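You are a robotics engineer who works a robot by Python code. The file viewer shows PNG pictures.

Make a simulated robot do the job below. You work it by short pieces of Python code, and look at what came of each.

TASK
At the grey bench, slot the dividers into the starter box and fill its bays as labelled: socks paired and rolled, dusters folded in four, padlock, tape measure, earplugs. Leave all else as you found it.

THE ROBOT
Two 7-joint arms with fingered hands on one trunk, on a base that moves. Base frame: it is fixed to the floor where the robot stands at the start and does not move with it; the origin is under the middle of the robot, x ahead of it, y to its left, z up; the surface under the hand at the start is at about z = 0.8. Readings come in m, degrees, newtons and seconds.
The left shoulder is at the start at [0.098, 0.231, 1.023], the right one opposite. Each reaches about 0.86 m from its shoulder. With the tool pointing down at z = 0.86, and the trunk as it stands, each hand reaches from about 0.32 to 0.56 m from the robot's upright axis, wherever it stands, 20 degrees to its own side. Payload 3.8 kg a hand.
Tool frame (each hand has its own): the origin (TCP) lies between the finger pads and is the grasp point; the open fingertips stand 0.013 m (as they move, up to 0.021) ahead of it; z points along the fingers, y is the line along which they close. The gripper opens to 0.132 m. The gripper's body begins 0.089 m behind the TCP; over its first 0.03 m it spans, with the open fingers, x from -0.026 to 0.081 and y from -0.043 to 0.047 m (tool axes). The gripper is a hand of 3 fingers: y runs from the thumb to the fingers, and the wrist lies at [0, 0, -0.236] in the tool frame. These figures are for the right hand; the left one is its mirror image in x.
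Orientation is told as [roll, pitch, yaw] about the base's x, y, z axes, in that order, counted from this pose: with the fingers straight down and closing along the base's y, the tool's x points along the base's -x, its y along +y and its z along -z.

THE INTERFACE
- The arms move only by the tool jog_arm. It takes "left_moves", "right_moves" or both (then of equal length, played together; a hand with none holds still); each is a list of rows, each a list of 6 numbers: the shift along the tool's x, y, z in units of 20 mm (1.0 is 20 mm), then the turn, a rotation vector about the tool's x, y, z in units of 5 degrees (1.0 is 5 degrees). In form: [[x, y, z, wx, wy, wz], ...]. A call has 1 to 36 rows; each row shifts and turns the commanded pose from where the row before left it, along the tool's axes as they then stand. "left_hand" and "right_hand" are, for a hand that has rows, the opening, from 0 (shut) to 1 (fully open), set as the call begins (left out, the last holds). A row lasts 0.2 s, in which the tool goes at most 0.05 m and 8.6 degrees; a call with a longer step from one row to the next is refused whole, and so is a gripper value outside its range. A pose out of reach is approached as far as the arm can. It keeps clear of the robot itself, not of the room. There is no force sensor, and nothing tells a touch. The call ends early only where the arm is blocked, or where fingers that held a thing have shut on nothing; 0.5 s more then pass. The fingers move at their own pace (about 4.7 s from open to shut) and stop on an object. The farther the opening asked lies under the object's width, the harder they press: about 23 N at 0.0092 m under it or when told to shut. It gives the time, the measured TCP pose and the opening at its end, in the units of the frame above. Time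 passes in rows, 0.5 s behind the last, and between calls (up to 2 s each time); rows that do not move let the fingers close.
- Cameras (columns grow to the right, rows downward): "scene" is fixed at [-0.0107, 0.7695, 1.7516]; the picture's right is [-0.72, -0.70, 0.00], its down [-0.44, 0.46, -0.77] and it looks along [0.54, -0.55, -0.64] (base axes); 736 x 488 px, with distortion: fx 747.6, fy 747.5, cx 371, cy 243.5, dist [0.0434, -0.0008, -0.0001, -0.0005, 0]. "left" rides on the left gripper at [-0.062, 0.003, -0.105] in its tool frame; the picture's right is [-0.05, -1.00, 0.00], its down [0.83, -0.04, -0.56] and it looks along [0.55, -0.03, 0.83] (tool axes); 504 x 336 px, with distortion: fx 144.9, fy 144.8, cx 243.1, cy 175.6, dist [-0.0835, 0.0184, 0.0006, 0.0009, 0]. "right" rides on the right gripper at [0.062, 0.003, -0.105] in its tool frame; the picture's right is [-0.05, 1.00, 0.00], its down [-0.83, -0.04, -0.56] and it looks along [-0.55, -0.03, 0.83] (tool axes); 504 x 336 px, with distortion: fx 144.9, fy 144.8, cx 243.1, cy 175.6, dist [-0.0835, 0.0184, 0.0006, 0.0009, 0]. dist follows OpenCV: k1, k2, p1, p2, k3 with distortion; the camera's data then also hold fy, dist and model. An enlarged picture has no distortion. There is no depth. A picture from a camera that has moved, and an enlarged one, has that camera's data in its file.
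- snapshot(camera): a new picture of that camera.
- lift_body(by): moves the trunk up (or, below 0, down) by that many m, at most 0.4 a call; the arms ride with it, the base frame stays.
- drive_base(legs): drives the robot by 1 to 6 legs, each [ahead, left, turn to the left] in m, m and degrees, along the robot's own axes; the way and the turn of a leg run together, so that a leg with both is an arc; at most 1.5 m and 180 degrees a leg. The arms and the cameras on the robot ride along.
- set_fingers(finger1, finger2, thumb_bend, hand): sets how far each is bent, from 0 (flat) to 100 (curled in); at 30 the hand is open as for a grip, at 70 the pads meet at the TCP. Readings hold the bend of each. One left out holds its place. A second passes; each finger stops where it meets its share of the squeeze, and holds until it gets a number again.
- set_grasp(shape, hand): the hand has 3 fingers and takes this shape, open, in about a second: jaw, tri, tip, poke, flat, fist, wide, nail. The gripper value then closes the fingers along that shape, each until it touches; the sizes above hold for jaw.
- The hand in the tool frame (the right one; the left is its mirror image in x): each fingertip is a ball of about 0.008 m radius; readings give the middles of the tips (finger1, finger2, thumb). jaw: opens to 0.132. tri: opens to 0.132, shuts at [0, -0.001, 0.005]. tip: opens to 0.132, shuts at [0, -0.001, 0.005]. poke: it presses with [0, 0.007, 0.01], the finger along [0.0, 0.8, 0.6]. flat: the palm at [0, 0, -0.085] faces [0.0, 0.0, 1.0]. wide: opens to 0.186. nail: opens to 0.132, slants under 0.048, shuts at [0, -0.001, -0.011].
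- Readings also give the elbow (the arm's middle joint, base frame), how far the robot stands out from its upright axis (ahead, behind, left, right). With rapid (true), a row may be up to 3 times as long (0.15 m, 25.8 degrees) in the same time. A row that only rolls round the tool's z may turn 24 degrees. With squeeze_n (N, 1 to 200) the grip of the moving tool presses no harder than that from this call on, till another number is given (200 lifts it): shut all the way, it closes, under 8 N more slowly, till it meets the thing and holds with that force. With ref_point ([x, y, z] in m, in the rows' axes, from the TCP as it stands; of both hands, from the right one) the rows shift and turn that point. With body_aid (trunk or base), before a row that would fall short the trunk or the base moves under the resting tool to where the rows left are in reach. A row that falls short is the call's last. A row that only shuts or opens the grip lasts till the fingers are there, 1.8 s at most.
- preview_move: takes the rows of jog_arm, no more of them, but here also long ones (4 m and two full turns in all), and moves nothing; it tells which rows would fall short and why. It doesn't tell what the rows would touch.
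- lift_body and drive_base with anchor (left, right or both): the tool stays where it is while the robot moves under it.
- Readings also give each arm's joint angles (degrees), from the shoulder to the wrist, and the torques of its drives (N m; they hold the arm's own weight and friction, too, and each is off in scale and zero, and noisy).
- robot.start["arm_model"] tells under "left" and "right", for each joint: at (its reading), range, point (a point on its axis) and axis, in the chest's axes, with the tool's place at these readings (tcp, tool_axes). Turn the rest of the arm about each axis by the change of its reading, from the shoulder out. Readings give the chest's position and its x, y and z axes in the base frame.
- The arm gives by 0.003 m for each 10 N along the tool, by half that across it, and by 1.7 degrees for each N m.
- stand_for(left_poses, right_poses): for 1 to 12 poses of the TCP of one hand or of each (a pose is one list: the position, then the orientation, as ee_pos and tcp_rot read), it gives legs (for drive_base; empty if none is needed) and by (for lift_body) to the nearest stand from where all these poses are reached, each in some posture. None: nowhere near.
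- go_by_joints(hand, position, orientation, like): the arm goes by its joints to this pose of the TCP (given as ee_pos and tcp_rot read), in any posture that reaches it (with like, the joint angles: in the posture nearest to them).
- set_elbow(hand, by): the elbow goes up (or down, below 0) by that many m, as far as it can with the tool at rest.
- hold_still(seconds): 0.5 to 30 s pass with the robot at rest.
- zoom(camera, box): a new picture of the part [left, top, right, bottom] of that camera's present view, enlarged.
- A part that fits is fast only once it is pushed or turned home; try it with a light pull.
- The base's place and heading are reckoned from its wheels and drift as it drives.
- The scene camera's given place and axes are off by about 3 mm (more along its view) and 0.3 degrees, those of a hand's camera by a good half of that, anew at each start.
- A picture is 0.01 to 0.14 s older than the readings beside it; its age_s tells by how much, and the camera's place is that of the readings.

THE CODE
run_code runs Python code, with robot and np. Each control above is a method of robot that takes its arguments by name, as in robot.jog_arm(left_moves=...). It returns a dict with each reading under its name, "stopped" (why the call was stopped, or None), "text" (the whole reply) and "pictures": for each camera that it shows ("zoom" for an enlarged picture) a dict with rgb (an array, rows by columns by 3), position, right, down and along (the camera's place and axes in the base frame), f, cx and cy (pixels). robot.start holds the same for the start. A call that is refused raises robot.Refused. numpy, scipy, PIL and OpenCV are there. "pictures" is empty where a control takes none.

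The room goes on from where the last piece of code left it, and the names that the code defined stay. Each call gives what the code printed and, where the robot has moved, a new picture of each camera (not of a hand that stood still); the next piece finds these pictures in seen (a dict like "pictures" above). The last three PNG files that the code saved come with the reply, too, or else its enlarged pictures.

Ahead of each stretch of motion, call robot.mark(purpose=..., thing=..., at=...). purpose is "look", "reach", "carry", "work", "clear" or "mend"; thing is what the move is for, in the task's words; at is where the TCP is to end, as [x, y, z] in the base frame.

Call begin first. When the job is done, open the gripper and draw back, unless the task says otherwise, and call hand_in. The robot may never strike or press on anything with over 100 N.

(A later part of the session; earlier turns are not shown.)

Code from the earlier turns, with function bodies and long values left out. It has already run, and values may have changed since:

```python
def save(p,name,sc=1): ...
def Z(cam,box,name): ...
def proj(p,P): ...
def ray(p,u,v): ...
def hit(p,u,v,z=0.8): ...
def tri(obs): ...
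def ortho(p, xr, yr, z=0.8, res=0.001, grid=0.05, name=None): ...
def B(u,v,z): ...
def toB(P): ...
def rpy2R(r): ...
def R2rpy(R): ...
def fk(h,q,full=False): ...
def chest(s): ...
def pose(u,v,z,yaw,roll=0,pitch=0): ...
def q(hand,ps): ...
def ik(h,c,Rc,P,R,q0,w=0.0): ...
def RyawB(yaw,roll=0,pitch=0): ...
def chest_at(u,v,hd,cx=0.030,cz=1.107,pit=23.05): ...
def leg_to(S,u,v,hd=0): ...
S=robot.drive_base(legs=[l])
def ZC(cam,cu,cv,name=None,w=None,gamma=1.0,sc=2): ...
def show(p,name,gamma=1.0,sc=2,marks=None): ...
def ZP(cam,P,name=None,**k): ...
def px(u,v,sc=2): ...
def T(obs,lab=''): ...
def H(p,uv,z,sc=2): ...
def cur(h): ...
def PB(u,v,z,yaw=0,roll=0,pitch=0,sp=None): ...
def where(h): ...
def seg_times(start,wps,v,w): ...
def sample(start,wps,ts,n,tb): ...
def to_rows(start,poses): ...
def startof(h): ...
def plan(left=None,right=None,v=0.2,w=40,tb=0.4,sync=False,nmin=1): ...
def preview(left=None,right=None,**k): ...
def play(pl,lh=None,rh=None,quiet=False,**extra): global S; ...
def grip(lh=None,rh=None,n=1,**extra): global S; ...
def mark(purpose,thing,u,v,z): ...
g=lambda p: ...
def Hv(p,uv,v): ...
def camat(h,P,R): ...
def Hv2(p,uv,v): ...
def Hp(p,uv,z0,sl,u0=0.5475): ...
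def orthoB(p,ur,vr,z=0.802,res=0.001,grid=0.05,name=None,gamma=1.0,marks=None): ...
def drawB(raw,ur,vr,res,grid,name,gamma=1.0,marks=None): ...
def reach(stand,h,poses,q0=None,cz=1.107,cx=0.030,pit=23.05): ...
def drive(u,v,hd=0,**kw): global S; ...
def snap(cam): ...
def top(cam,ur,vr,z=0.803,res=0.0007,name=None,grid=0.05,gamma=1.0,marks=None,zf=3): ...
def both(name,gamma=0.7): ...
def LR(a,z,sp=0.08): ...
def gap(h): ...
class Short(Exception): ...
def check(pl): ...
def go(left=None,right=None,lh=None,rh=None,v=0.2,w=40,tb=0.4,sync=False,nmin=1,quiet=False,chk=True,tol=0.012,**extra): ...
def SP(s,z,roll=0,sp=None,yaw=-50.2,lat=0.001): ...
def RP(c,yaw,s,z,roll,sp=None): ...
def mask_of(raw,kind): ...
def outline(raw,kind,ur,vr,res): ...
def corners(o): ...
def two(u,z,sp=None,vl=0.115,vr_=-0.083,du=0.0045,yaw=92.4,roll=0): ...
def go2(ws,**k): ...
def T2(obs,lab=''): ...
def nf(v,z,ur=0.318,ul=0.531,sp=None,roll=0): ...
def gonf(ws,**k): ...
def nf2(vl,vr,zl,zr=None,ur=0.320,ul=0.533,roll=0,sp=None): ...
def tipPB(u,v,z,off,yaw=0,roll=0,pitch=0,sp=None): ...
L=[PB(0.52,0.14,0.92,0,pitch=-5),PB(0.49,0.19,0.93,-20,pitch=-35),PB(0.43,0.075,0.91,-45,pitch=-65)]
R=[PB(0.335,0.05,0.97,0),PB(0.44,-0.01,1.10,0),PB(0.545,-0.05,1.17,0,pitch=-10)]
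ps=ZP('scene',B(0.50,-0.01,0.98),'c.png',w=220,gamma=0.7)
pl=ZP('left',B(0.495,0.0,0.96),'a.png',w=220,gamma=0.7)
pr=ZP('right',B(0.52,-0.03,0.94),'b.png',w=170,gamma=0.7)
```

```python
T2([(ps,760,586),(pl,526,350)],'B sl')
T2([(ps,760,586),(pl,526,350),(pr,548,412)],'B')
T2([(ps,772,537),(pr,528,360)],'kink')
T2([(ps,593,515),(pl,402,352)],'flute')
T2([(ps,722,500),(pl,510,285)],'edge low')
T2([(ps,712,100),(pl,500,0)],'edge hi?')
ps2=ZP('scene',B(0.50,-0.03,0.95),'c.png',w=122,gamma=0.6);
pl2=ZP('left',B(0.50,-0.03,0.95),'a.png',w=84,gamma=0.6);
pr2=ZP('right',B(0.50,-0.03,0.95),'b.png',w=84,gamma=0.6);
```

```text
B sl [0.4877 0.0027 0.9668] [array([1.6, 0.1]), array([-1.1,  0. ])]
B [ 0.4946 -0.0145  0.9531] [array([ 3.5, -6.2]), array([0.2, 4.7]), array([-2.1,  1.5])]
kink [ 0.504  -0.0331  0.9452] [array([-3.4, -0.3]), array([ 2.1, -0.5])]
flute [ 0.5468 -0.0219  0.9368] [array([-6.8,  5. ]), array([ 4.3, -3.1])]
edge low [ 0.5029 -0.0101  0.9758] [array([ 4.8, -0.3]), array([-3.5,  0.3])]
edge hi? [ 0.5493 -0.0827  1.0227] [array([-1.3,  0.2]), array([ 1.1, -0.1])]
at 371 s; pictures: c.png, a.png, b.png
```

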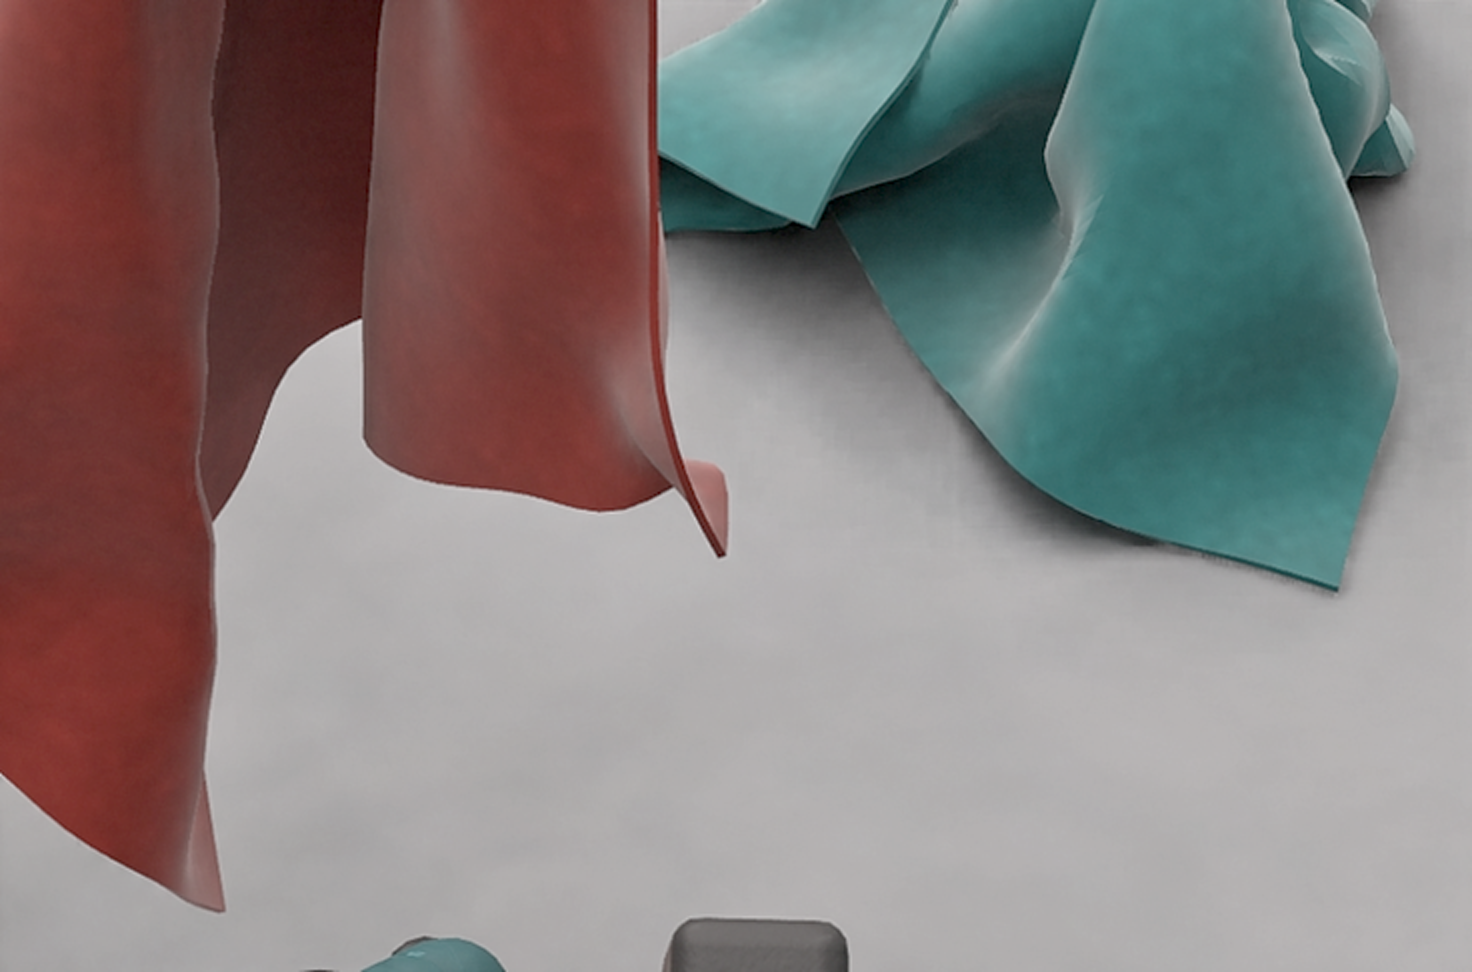

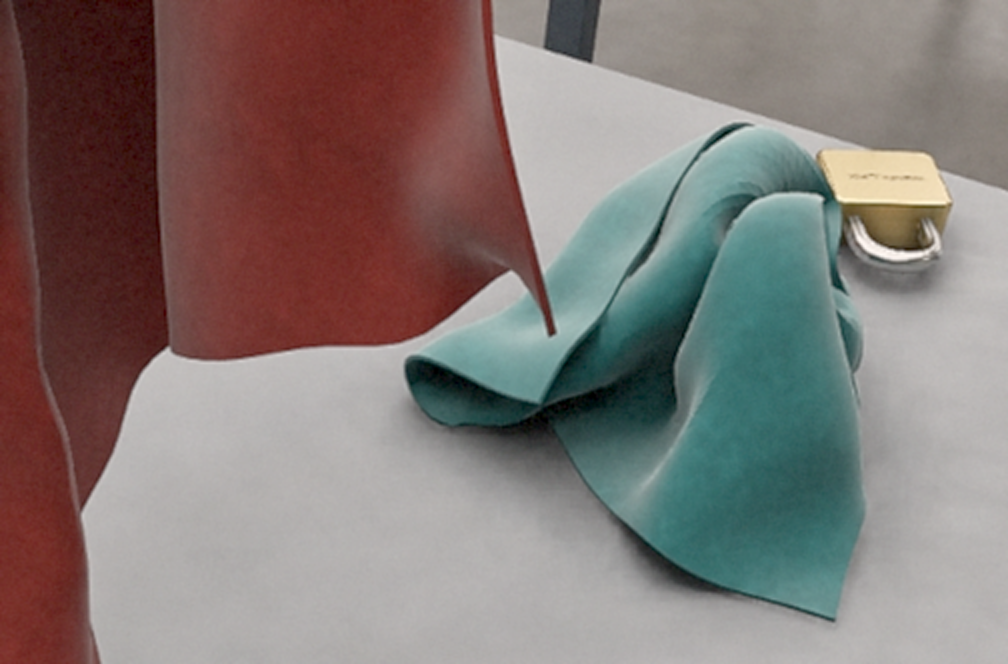

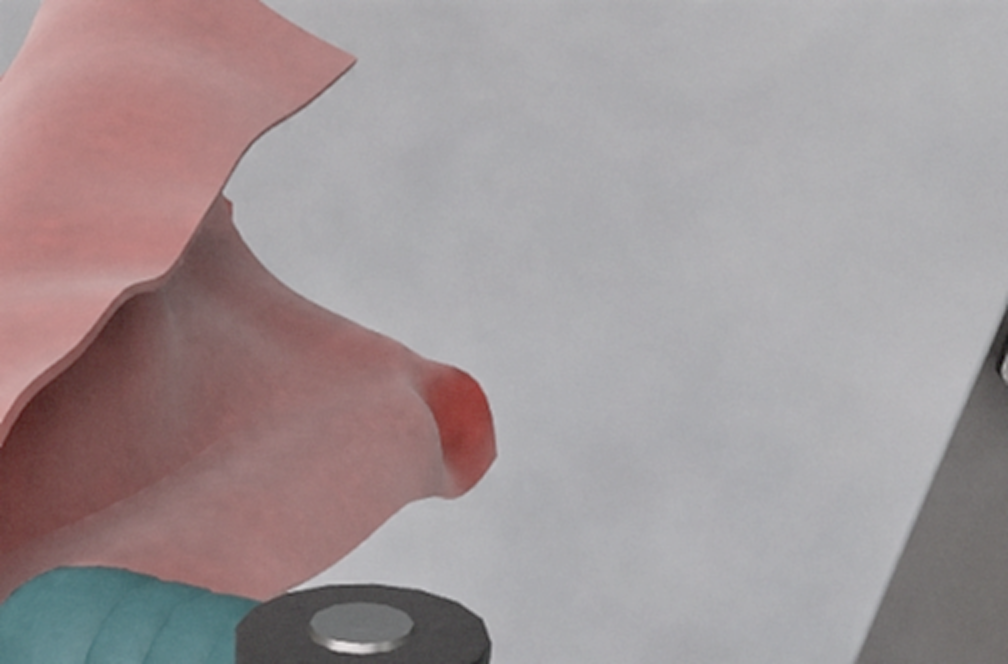

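```python
mark('reach','red duster',0.505,-0.021,0.974)
go(left=[PB(0.482,0.018,0.982,-60,pitch=-72),PB(0.504,-0.020,0.974,-60,pitch=-72,sp=0.06)],lh=0.25,v=0.12,tb=0.2)
ps2=ZP('scene',B(0.50,-0.03,0.97),'c.png',w=122,gamma=0.6);
pl2=ZP('left',B(0.505,-0.022,0.972),'a.png',w=130,gamma=0.6);
pr2=ZP('right',B(0.50,-0.03,0.97),'b.png',w=84,gamma=0.6);
```

```text
left [  0.5034  -0.0209   0.9732  -0.1    -71.7    -60.    ] err mm [-0.6 -0.9 -0.8] deg [ 0.2  0.2 -0.1] grip 0.0327 t 373.3
at 373 s; pictures: scene, left, c.png, a.png, b.png
```

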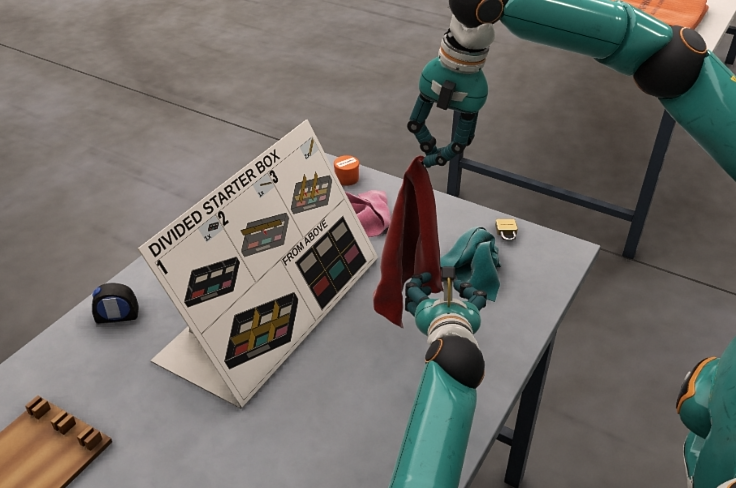

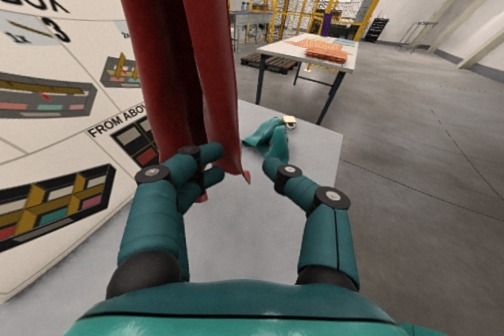

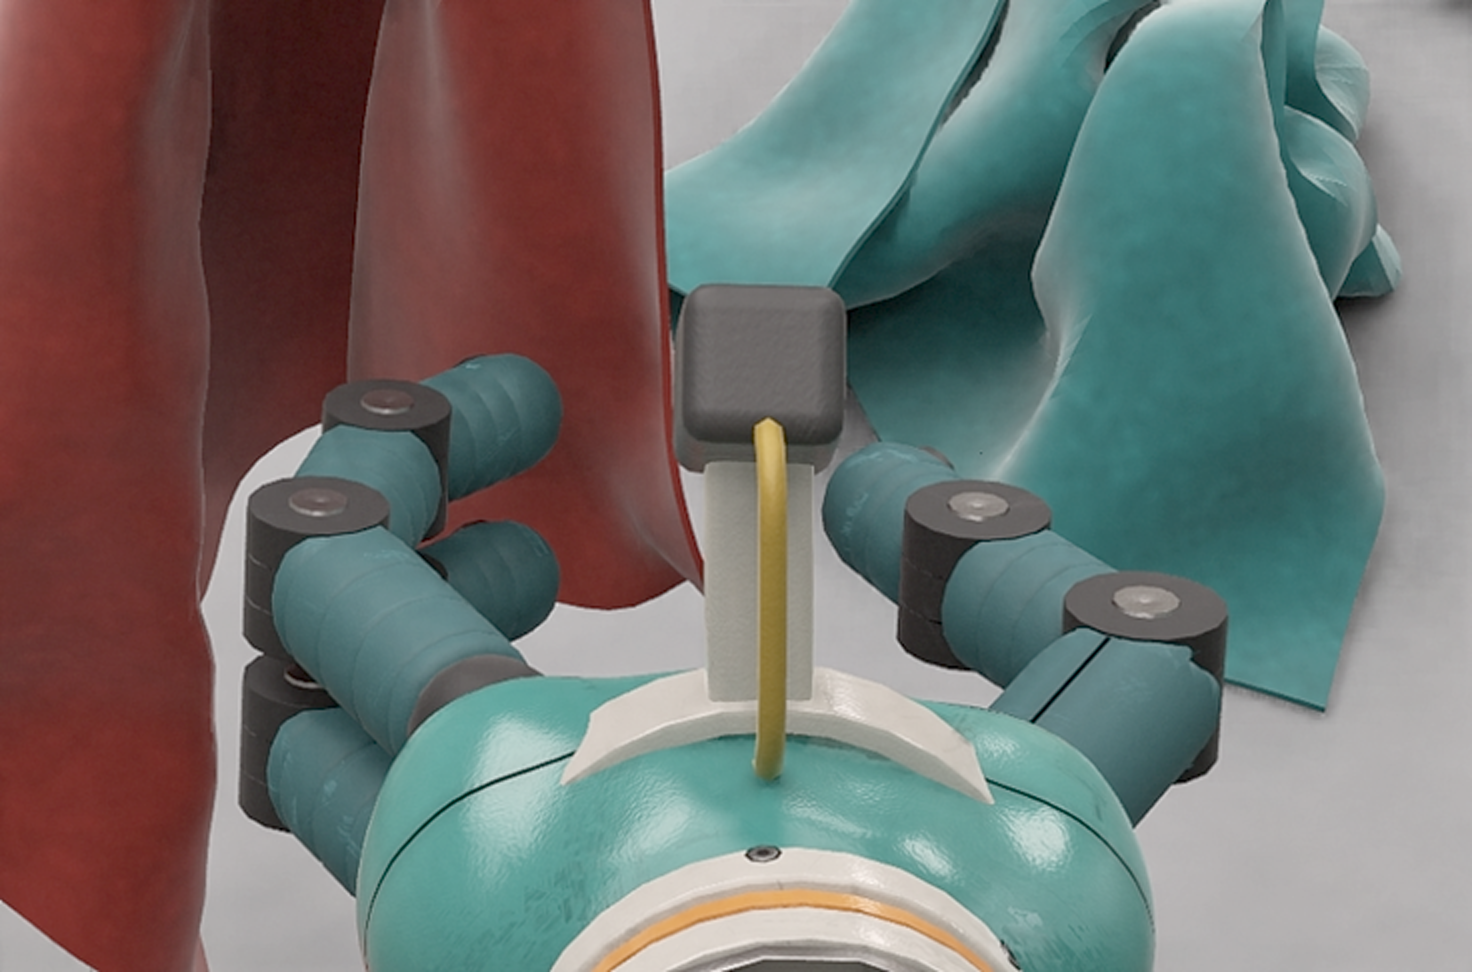

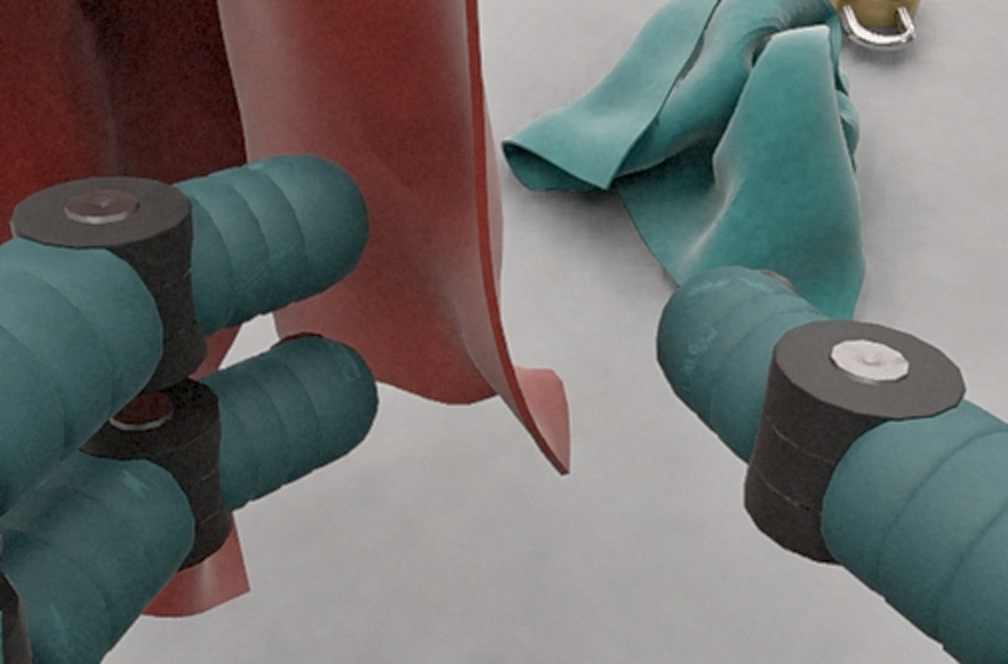

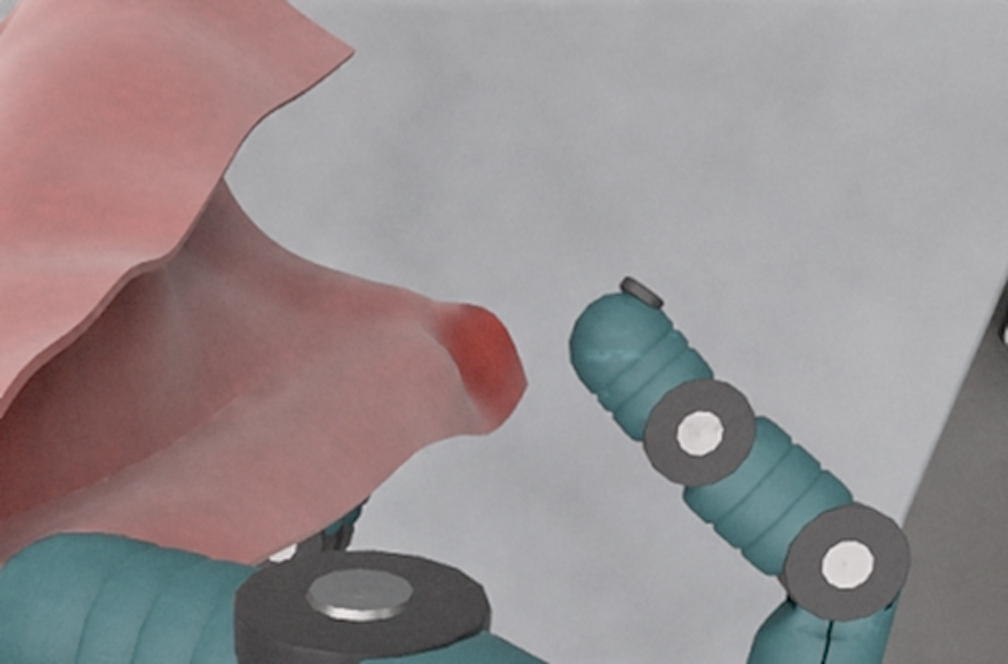

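```python
T2([(pl,526,350),(pl2,568,473),(pr2,527,385)],'B')
go(left=[PB(0.5095,-0.031,0.972,-60,pitch=-72)],v=0.05)
grip(lh=0)
print(gap('left'),gap('right'))
pl2=ZP('left',B(0.51,-0.031,0.972),'a.png',w=130,gamma=0.6);
pr2=ZP('right',B(0.50,-0.03,0.97),'b.png',w=84,gamma=0.6);
```

```text
B [ 0.494  -0.0194  0.9549] [array([ 4.8, -0.8]), array([0.4, 4.3]), array([-8.9,  1.1])]
left [  0.5088  -0.0318   0.9706  -0.2    -71.7    -59.9   ] err mm [-0.7 -0.8 -1.4] deg [ 0.2  0.2 -0.1] grip 0.0327 t 374.4
left [  0.5088  -0.0318   0.9708  -0.2    -71.7    -59.8   ] grip 0.0 [72.0, 72.0, 70.0] None
[0.0077 0.0066] [ 0.0028 -0.0021]
at 377 s; pictures: scene, left, a.png, b.png
```

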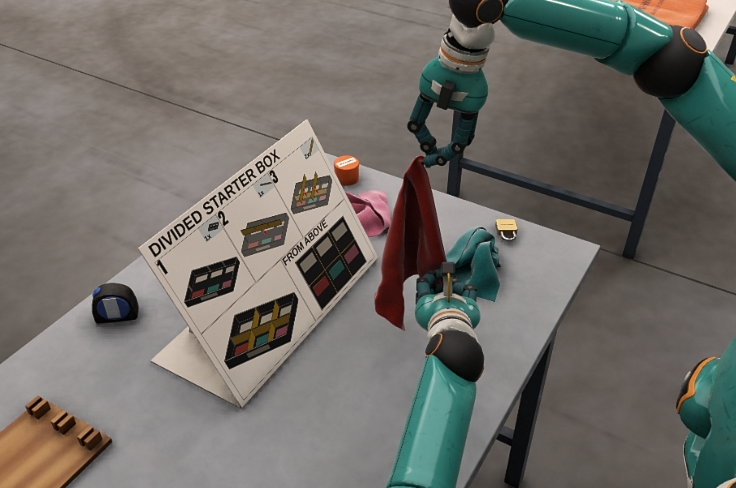

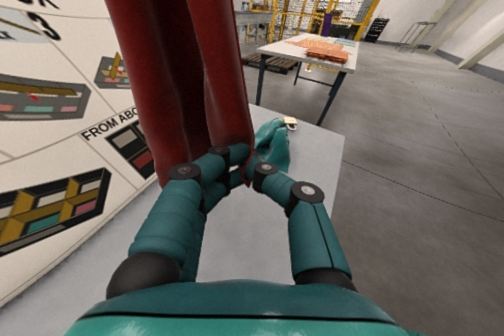

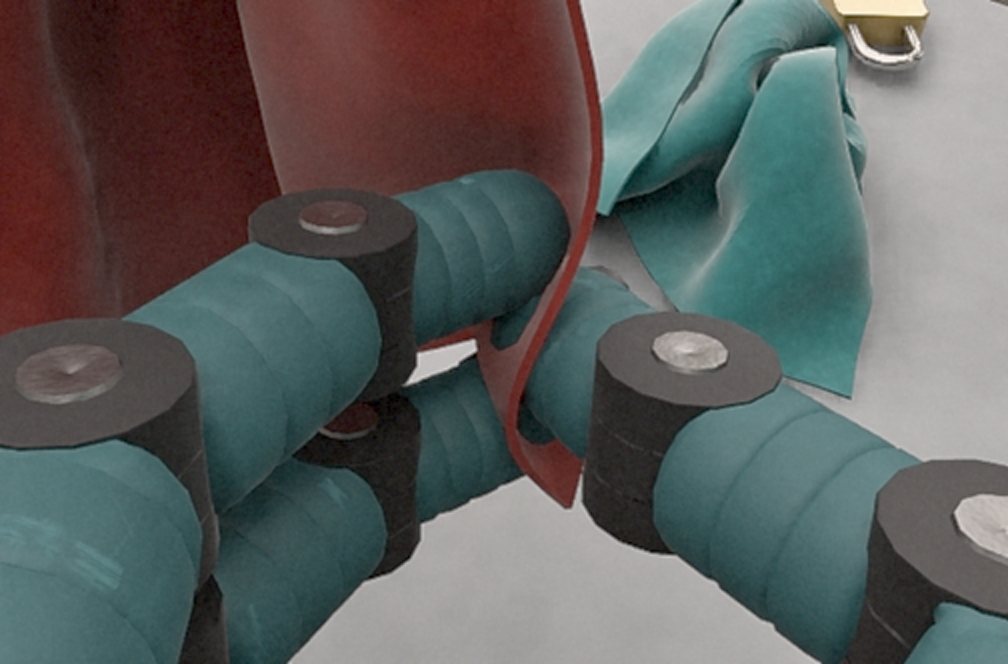

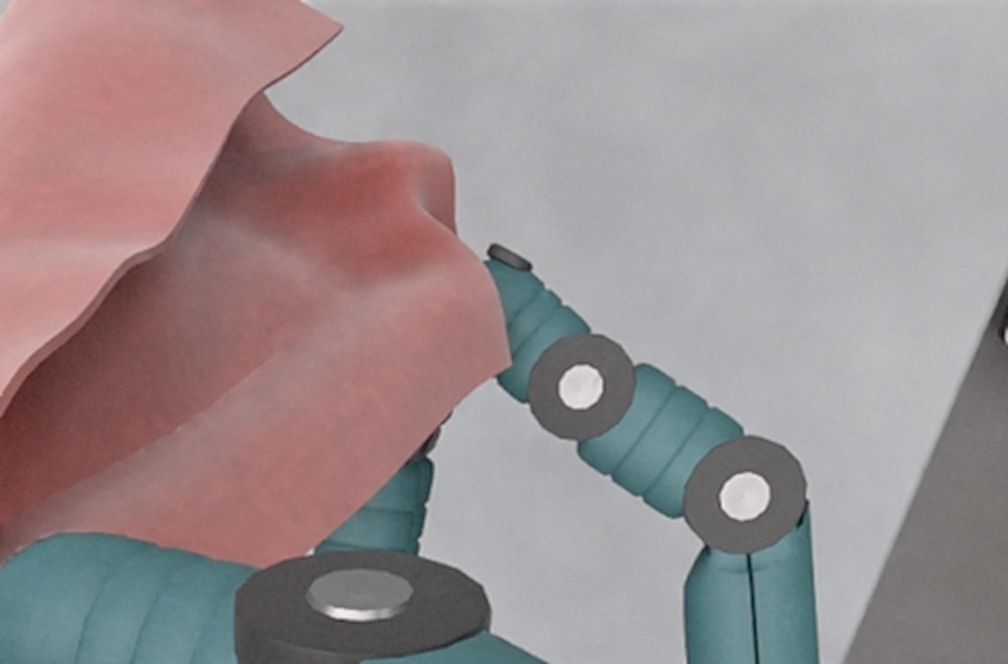

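```python
print([(j['range']) for j in robot.start['arm_model']['right']['joints']] if 'joints' in robot.start['arm_model']['right'] else robot.start['arm_model']['right'])
print(S['right_joint angles'],S['left_joint angles'])
print({k:v for k,v in S.items() if 'allow' in k})
for yw in (100,120,140,160):
    L=[PB(0.42,0.0,1.01,-30,pitch=-40),PB(0.352,0.01,1.075,0,pitch=0),PB(0.352,-0.12,0.87,0),PB(0.352,0.0,0.825,0)]
    R=[PB(0.565,-0.03,1.13,(100+yw)/2,roll=-8),PB(0.57,0.01,1.075,yw,roll=-8),PB(0.57,-0.12,0.87,yw,roll=-8),PB(0.57,0.0,0.825,yw,roll=-8)]
    print(yw); preview(left=L,right=R,sync=True)
```

```text
{'at': [148.08, 65.46, -71.47, 119.08, 126.94, -98.04, 0.42], 'range': [[-66.0, 170.0], [-23.0, 147.0], [-147.0, 147.0], [2.0, 144.0], [-164.0, 164.0], [-115.0, 115.0], [-172.0, 172.0]], 'point': [[0.02, -0.1739, 0.0], [0.0308, -0.2318, 0.036], [0.0648, -0.2846, 0.1096], [0.1474, -0.3832, 0.2973], [0.1504, -0.2911, 0.3353], [0.1342, -0.0905, 0.3574], [0.1636, -0.0908, 0.3109]], 'axis': [[0.0, -0.9553, 0.2955], [0.8488, -0.1563, -0.5052], [0.352, -0.546, 0.7603], [-0.9302, -0.1134, 0.3492], [-0.0798, 0.9908, 0.1091], [0.8454, 0.0093, 0.534], [0.5341, -0.0049, -0.8454]], 'slides': [False, False, False, False, False, False, False], 'tcp': [0.2604, -0.0917, 0.1575], 'tool_axes': [[-0.8454, -0.0019, -0.5341], [0.001, 1.0, -0.0052], [0.5341, -0.0049, -0.8454]]}
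[140.8, 43.7, -81.0, 58.9, 108.2, -101.8, -141.6] [82.4, 56.2, -60.0, 115.0, -135.7, 25.5, -54.9]
{"left joints allow a turn about the tool's z of": [150.0, -300.0]}
100
23 every row is in reach
left fingertips at the last pose, as now bent (base frame): [[0.354, 0.081, 0.819], [0.331, 0.075, 0.82], [0.344, 0.071, 0.82]]
right fingertips at the last pose, as now bent (base frame): [[0.56, 0.115, 0.82], [0.555, 0.139, 0.822], [0.557, 0.127, 0.823]]
120
23 every row is in reach
left fingertips at the last pose, as now bent (base frame): [[0.354, 0.081, 0.819], [0.331, 0.075, 0.82], [0.344, 0.071, 0.82]]
right fingertips at the last pose, as now bent (base frame): [[0.564, 0.117, 0.821], [0.551, 0.138, 0.822], [0.557, 0.127, 0.823]]
140
23 right hand would fall short: row 11, 12, 13 (row 11: joint 7 at its end (1 is at the shoulder); short by 0.008 m and 2.0 degrees; another posture of the arm reaches the last pose; with body_aid the robot looks for a place from which the rows are in reach)
left fingertips at the last pose, as now bent (base frame): [[0.354, 0.081, 0.819], [0.331, 0.075, 0.82], [0.344, 0.071, 0.82]]
right fingertips at the last pose, as now bent (base frame): [[0.567, 0.12, 0.82], [0.548, 0.136, 0.822], [0.557, 0.127, 0.822]]
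160
23 right hand would fall short: row 7, 8, 9, 10, 11, 12, 13 (row 7: joint 7 at its end (1 is at the shoulder); short by 0.004 m and 2.0 degrees; another posture of the arm reaches the last pose; with body_aid the robot looks for a place from which the rows are in reach)
left fingertips at the last pose, as now bent (base frame): [[0.354, 0.081, 0.819], [0.331, 0.075, 0.82], [0.344, 0.071, 0.82]]
right fingertips at the last pose, as now bent (base frame): [[0.568, 0.124, 0.82], [0.545, 0.132, 0.822], [0.557, 0.127, 0.823]]
at 377 s; pictures: scene
```

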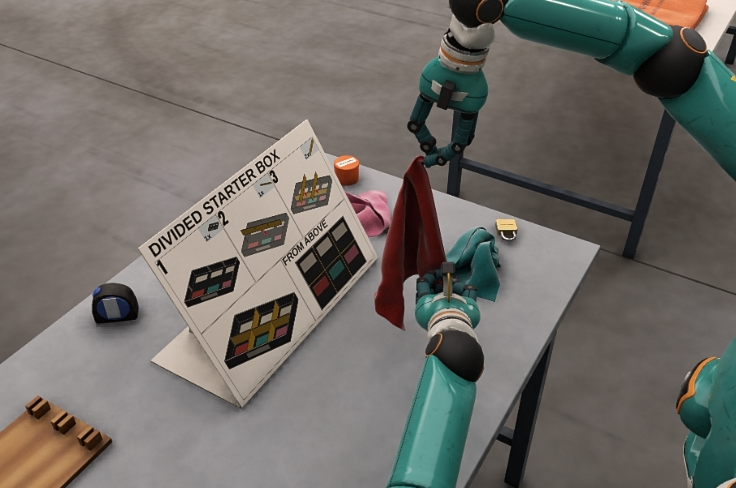

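```python
L=[PB(0.425,-0.03,1.01,-30,pitch=-40),PB(0.352,-0.10,1.075,0,pitch=0)]
R=[PB(0.565,-0.07,1.135,115,roll=-8),PB(0.566,-0.10,1.075,128,roll=-8)]
preview(left=L+[PB(0.352,0.07,0.87,0),PB(0.352,-0.08,0.825,0)],right=R+[PB(0.566,0.07,0.87,128,roll=-8),PB(0.566,-0.08,0.825,128,roll=-8)],sync=True)
mark('work','red duster',0.352,-0.10,1.075)
go(left=L,right=R,sync=True,v=0.13,w=40)
print(gap('left'),gap('right'))
ps=ZP('scene',B(0.46,-0.10,0.95),'c.png',w=330,gamma=0.7);
pl=ZP('left',B(0.45,-0.10,0.95),'a.png',w=300,gamma=0.7);
pr=ZP('right',B(0.5,-0.1,0.95),'b.png',w=300,gamma=0.7);
```

```text
25 every row is in reach
left fingertips at the last pose, as now bent (base frame): [[0.371, 0.003, 0.818], [0.348, -0.003, 0.819], [0.361, -0.007, 0.819]]
right fingertips at the last pose, as now bent (base frame): [[0.579, 0.039, 0.82], [0.564, 0.058, 0.822], [0.571, 0.048, 0.823]]
left [ 0.3537 -0.1009  1.0741  0.2     0.2     0.1   ] err mm [ 1.7 -0.9 -0.9] deg [0.2 0.2 0.1] grip 0.0 t 380.3
right [  0.5649  -0.0998   1.0744  -7.6     -0.3    128.3   ] err mm [-1.1  0.2 -0.6] deg [-0.   0.5  0.3] grip 0.0 t 380.3
[0.0077 0.0051] [-0.0012 -0.0103]
at 382 s; pictures: scene, right, left, c.png, a.png, b.png
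```

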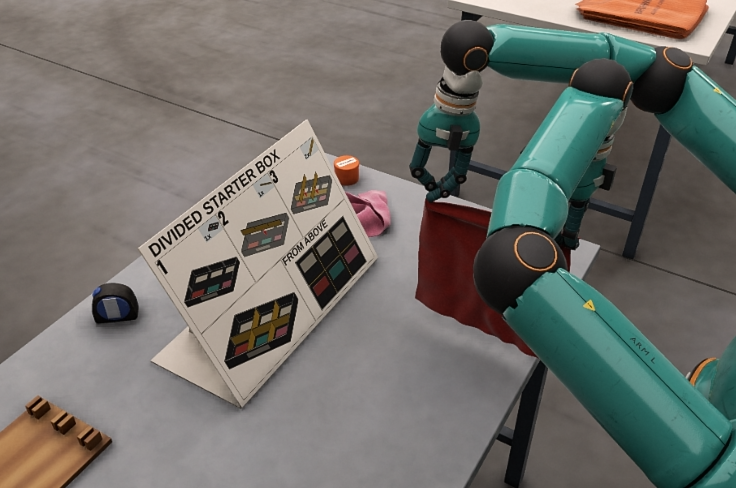

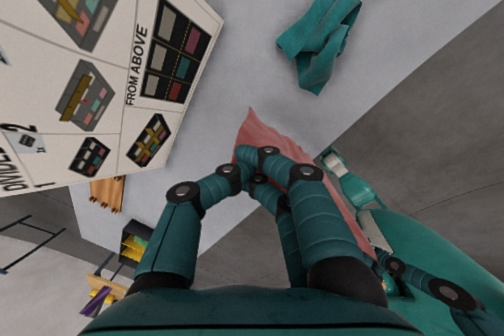

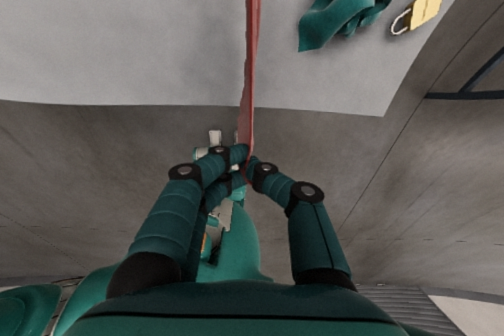

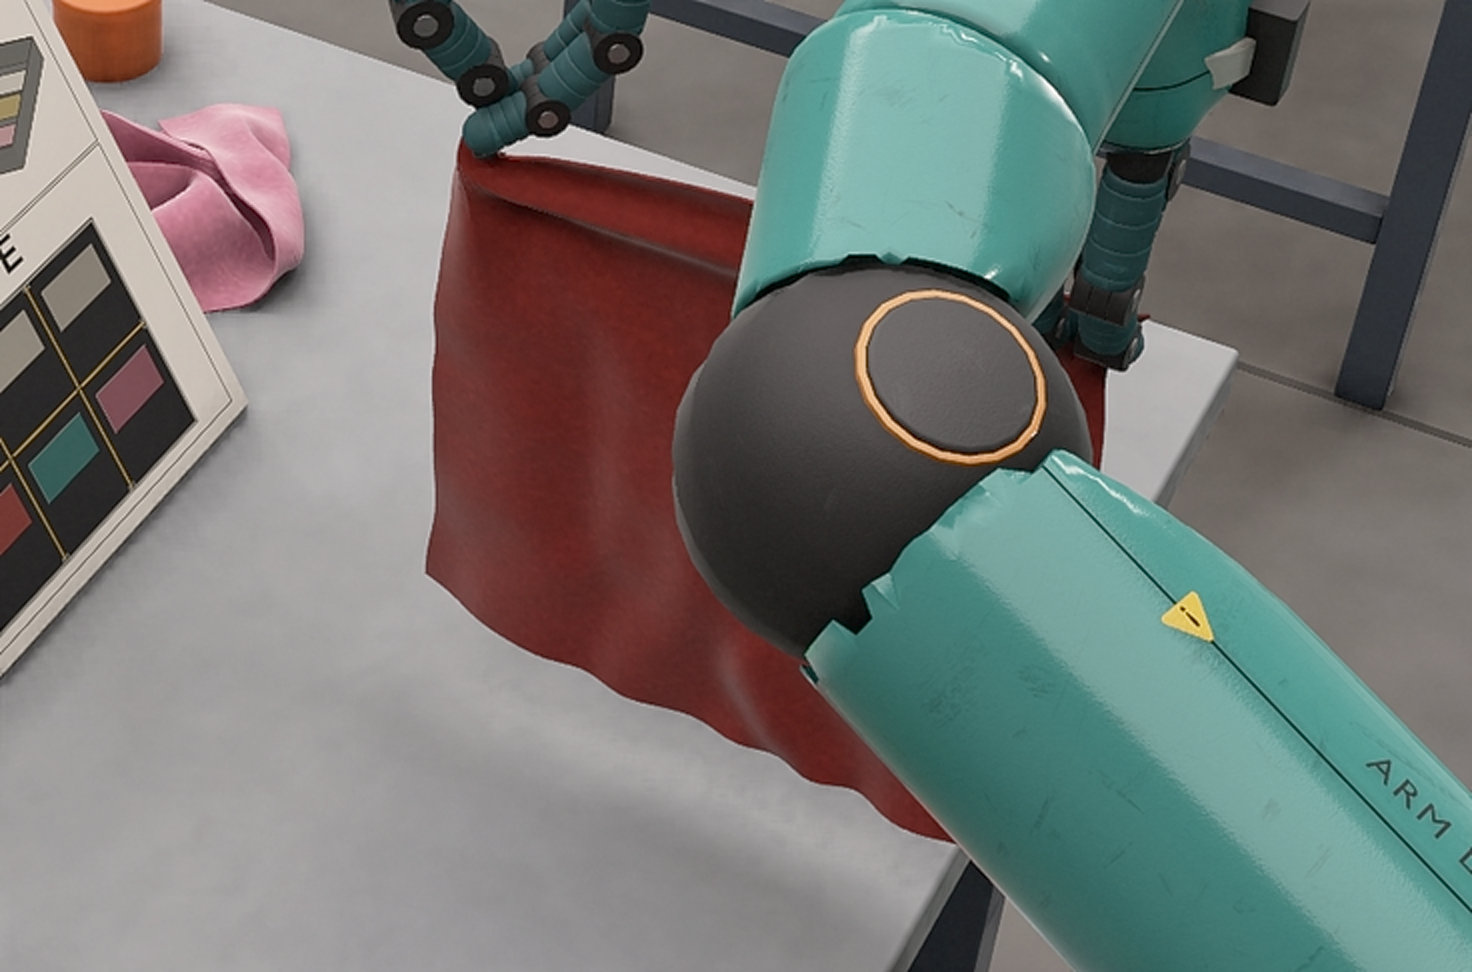

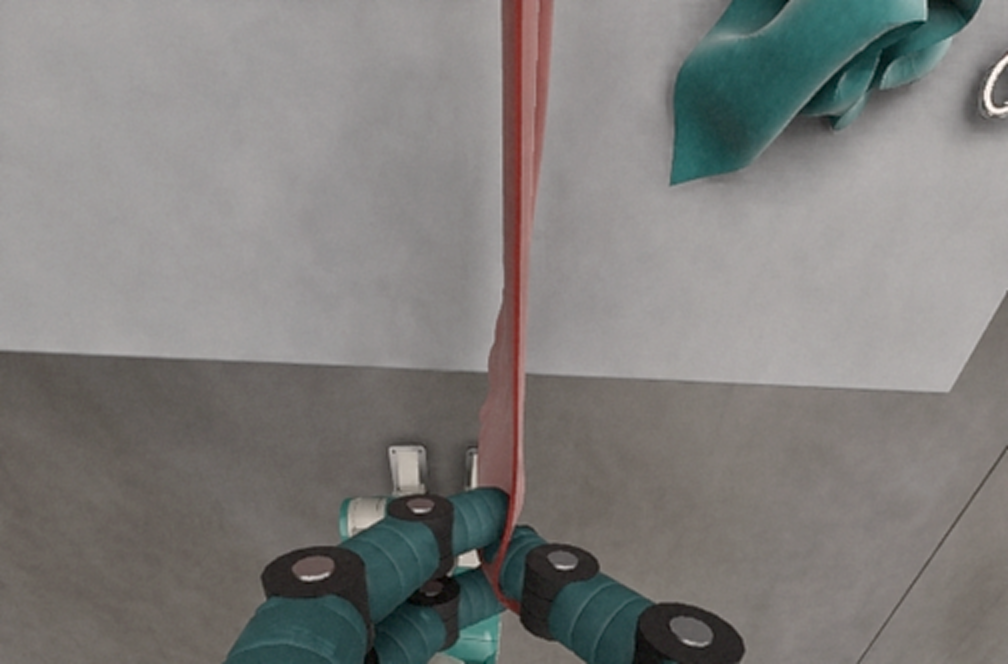

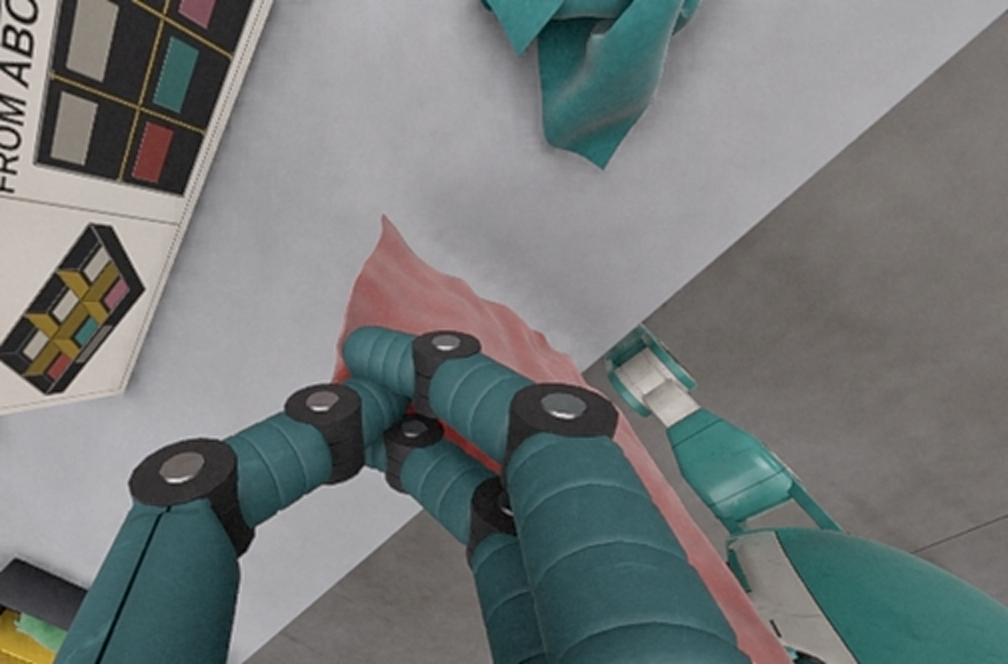

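```python
T2([(ps,427,572),(pr,385,213)],'D')
def HvS(p,uv,v): return Hv(p,((uv[0]+0.5)/2-0.5,(uv[1]+0.5)/2-0.5),v)
for uv in [(427,572),(560,662),(690,715),(810,780),(950,843),(1105,400),(460,150),(752,200)]: print(uv,HvS(ps,uv,-0.10))
def nf3(v,z,dvr=0,dzr=0,ul=0.355,ur=0.563,sp=None,rl=0):
    return PB(ul,v,z,0,roll=rl,sp=sp),PB(ur,v+dvr,z+dzr,128,roll=-8,sp=sp)
mark('work','red duster',0.355,0.07,0.875)
gonf([nf3(-0.105,1.062),nf3(-0.085,1.035),nf3(0.05,0.90),nf3(0.068,0.875)],v=0.12)
print(gap('left'),gap('right'))
r=top('right',(0.28,0.64),(-0.18,0.15),z=0.803,res=0.0005,name='tr.png',grid=0.05,gamma=0.8)
r=top('left',(0.28,0.64),(-0.18,0.15),z=0.803,res=0.0005,name='tl.png',grid=0.05,gamma=0.8)
r=top('scene',(0.28,0.64),(-0.18,0.15),z=0.803,res=0.0005,name='ts.png',grid=0.05,gamma=0.8)
```

```text
D [ 0.5833 -0.0977  0.8513] [array([-2. , -0.3]), array([1.2, 0.3])]
(427, 572) [ 0.5826 -0.1     0.8495]
(560, 662) [ 0.5231 -0.1     0.8309]
(690, 715) [ 0.4678 -0.1     0.8313]
(810, 780) [ 0.4175 -0.1     0.8235]
(950, 843) [ 0.3612 -0.1     0.821 ]
(1105, 400) [ 0.3411 -0.1     1.0459]
(460, 150) [ 0.5788 -0.1     1.0555]
(752, 200) [ 0.4694 -0.1     1.0767]
left [0.3554 0.0666 0.8748 0.2    0.2    0.3   ] err mm [ 0.4 -1.4 -0.2] deg [0.2 0.2 0.3] grip 0.0 t 385.2
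right [  0.563    0.0692   0.8738  -7.9      0.     128.2   ] err mm [-0.   1.2 -1.2] deg [-0.1  0.1  0.2] grip 0.0 t 385.2
[0.0077 0.0051] [-0.0012 -0.0103]
at 385 s; pictures: scene, right, left, tr.png, tl.png, ts.png
```

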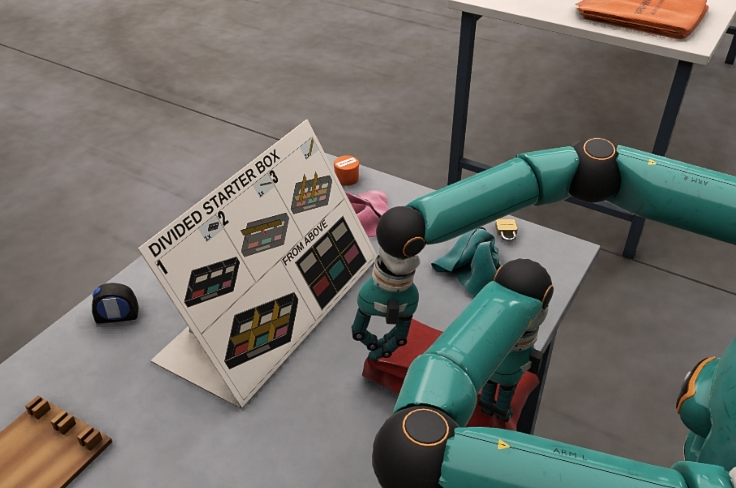

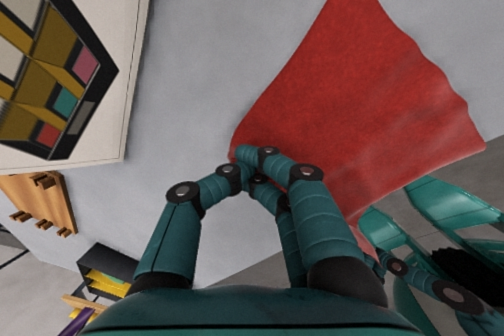

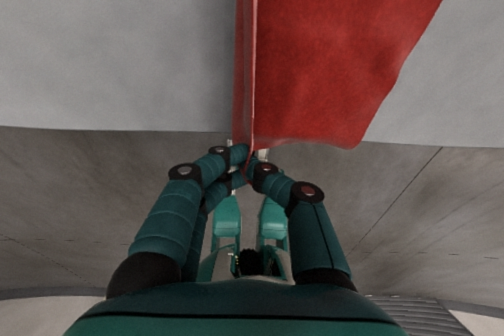

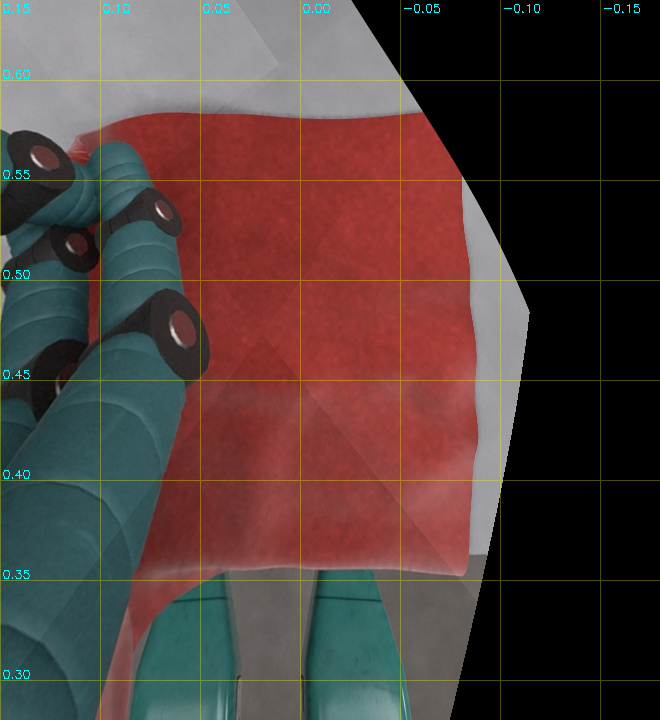

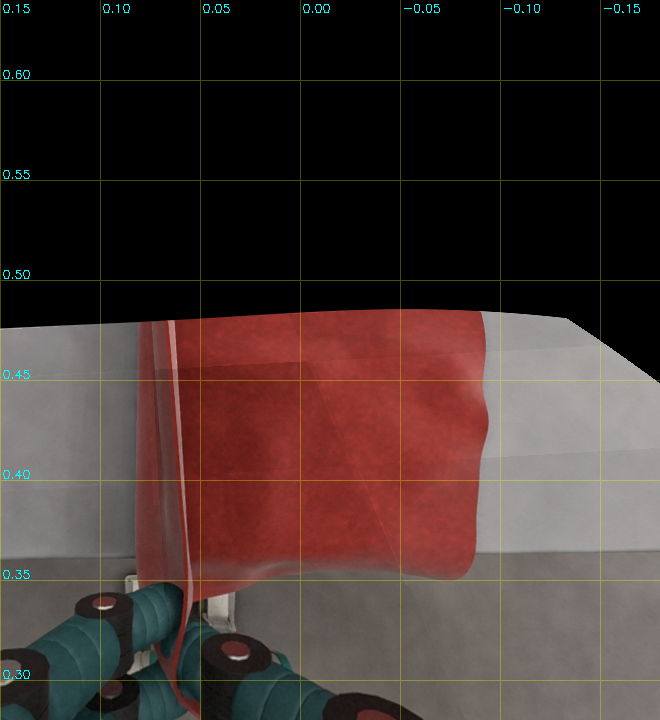

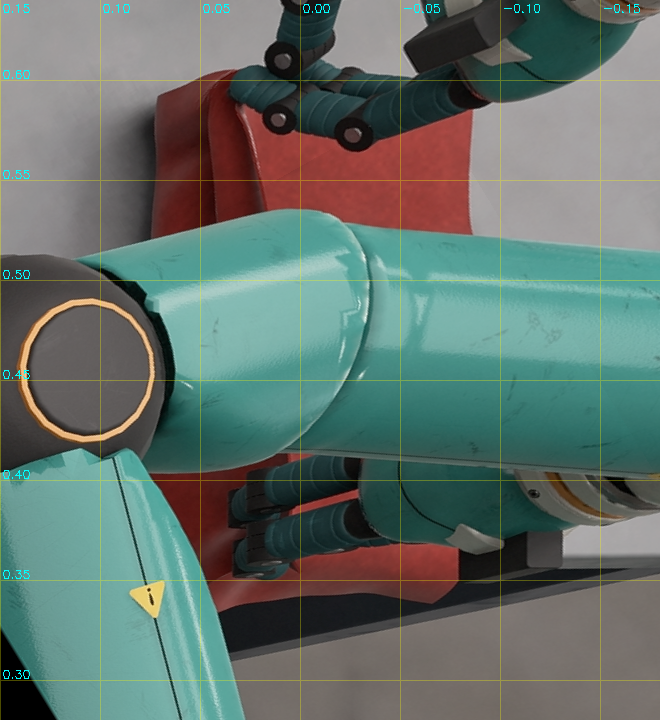

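```python
mark('work','red duster',0.355,-0.06,0.822)
gonf([nf3(0.0,0.877,dvr=-0.018,rl=15),nf3(-0.03,0.85,dvr=-0.022,rl=25),nf3(-0.058,0.824,dvr=-0.026,dzr=-0.002,rl=30)],v=0.08)
print(gap('left'),gap('right'))
r=top('right',(0.28,0.64),(-0.18,0.15),z=0.806,res=0.0005,name='tr.png',grid=0.05,gamma=0.8)
r=top('left',(0.28,0.64),(-0.18,0.15),z=0.806,res=0.0005,name='tl.png',grid=0.05,gamma=0.8)
ps=ZP('scene',B(0.48,-0.03,0.81),'c.png',w=200,gamma=0.7);
```

```text
left [ 0.3557 -0.059   0.8236 30.      0.1     0.4   ] err mm [ 0.7 -1.  -0.4] deg [-0.   0.1  0.4] grip 0.0 t 388.3
right [  0.5636  -0.0814   0.8219  -8.1     -0.2    128.3   ] err mm [ 0.6  2.6 -0.1] deg [0.2 0.  0.3] grip 0.0 t 388.3
[0.0077 0.0051] [-0.0012 -0.0103]
at 388 s; pictures: scene, right, left, tr.png, tl.png, c.png
```

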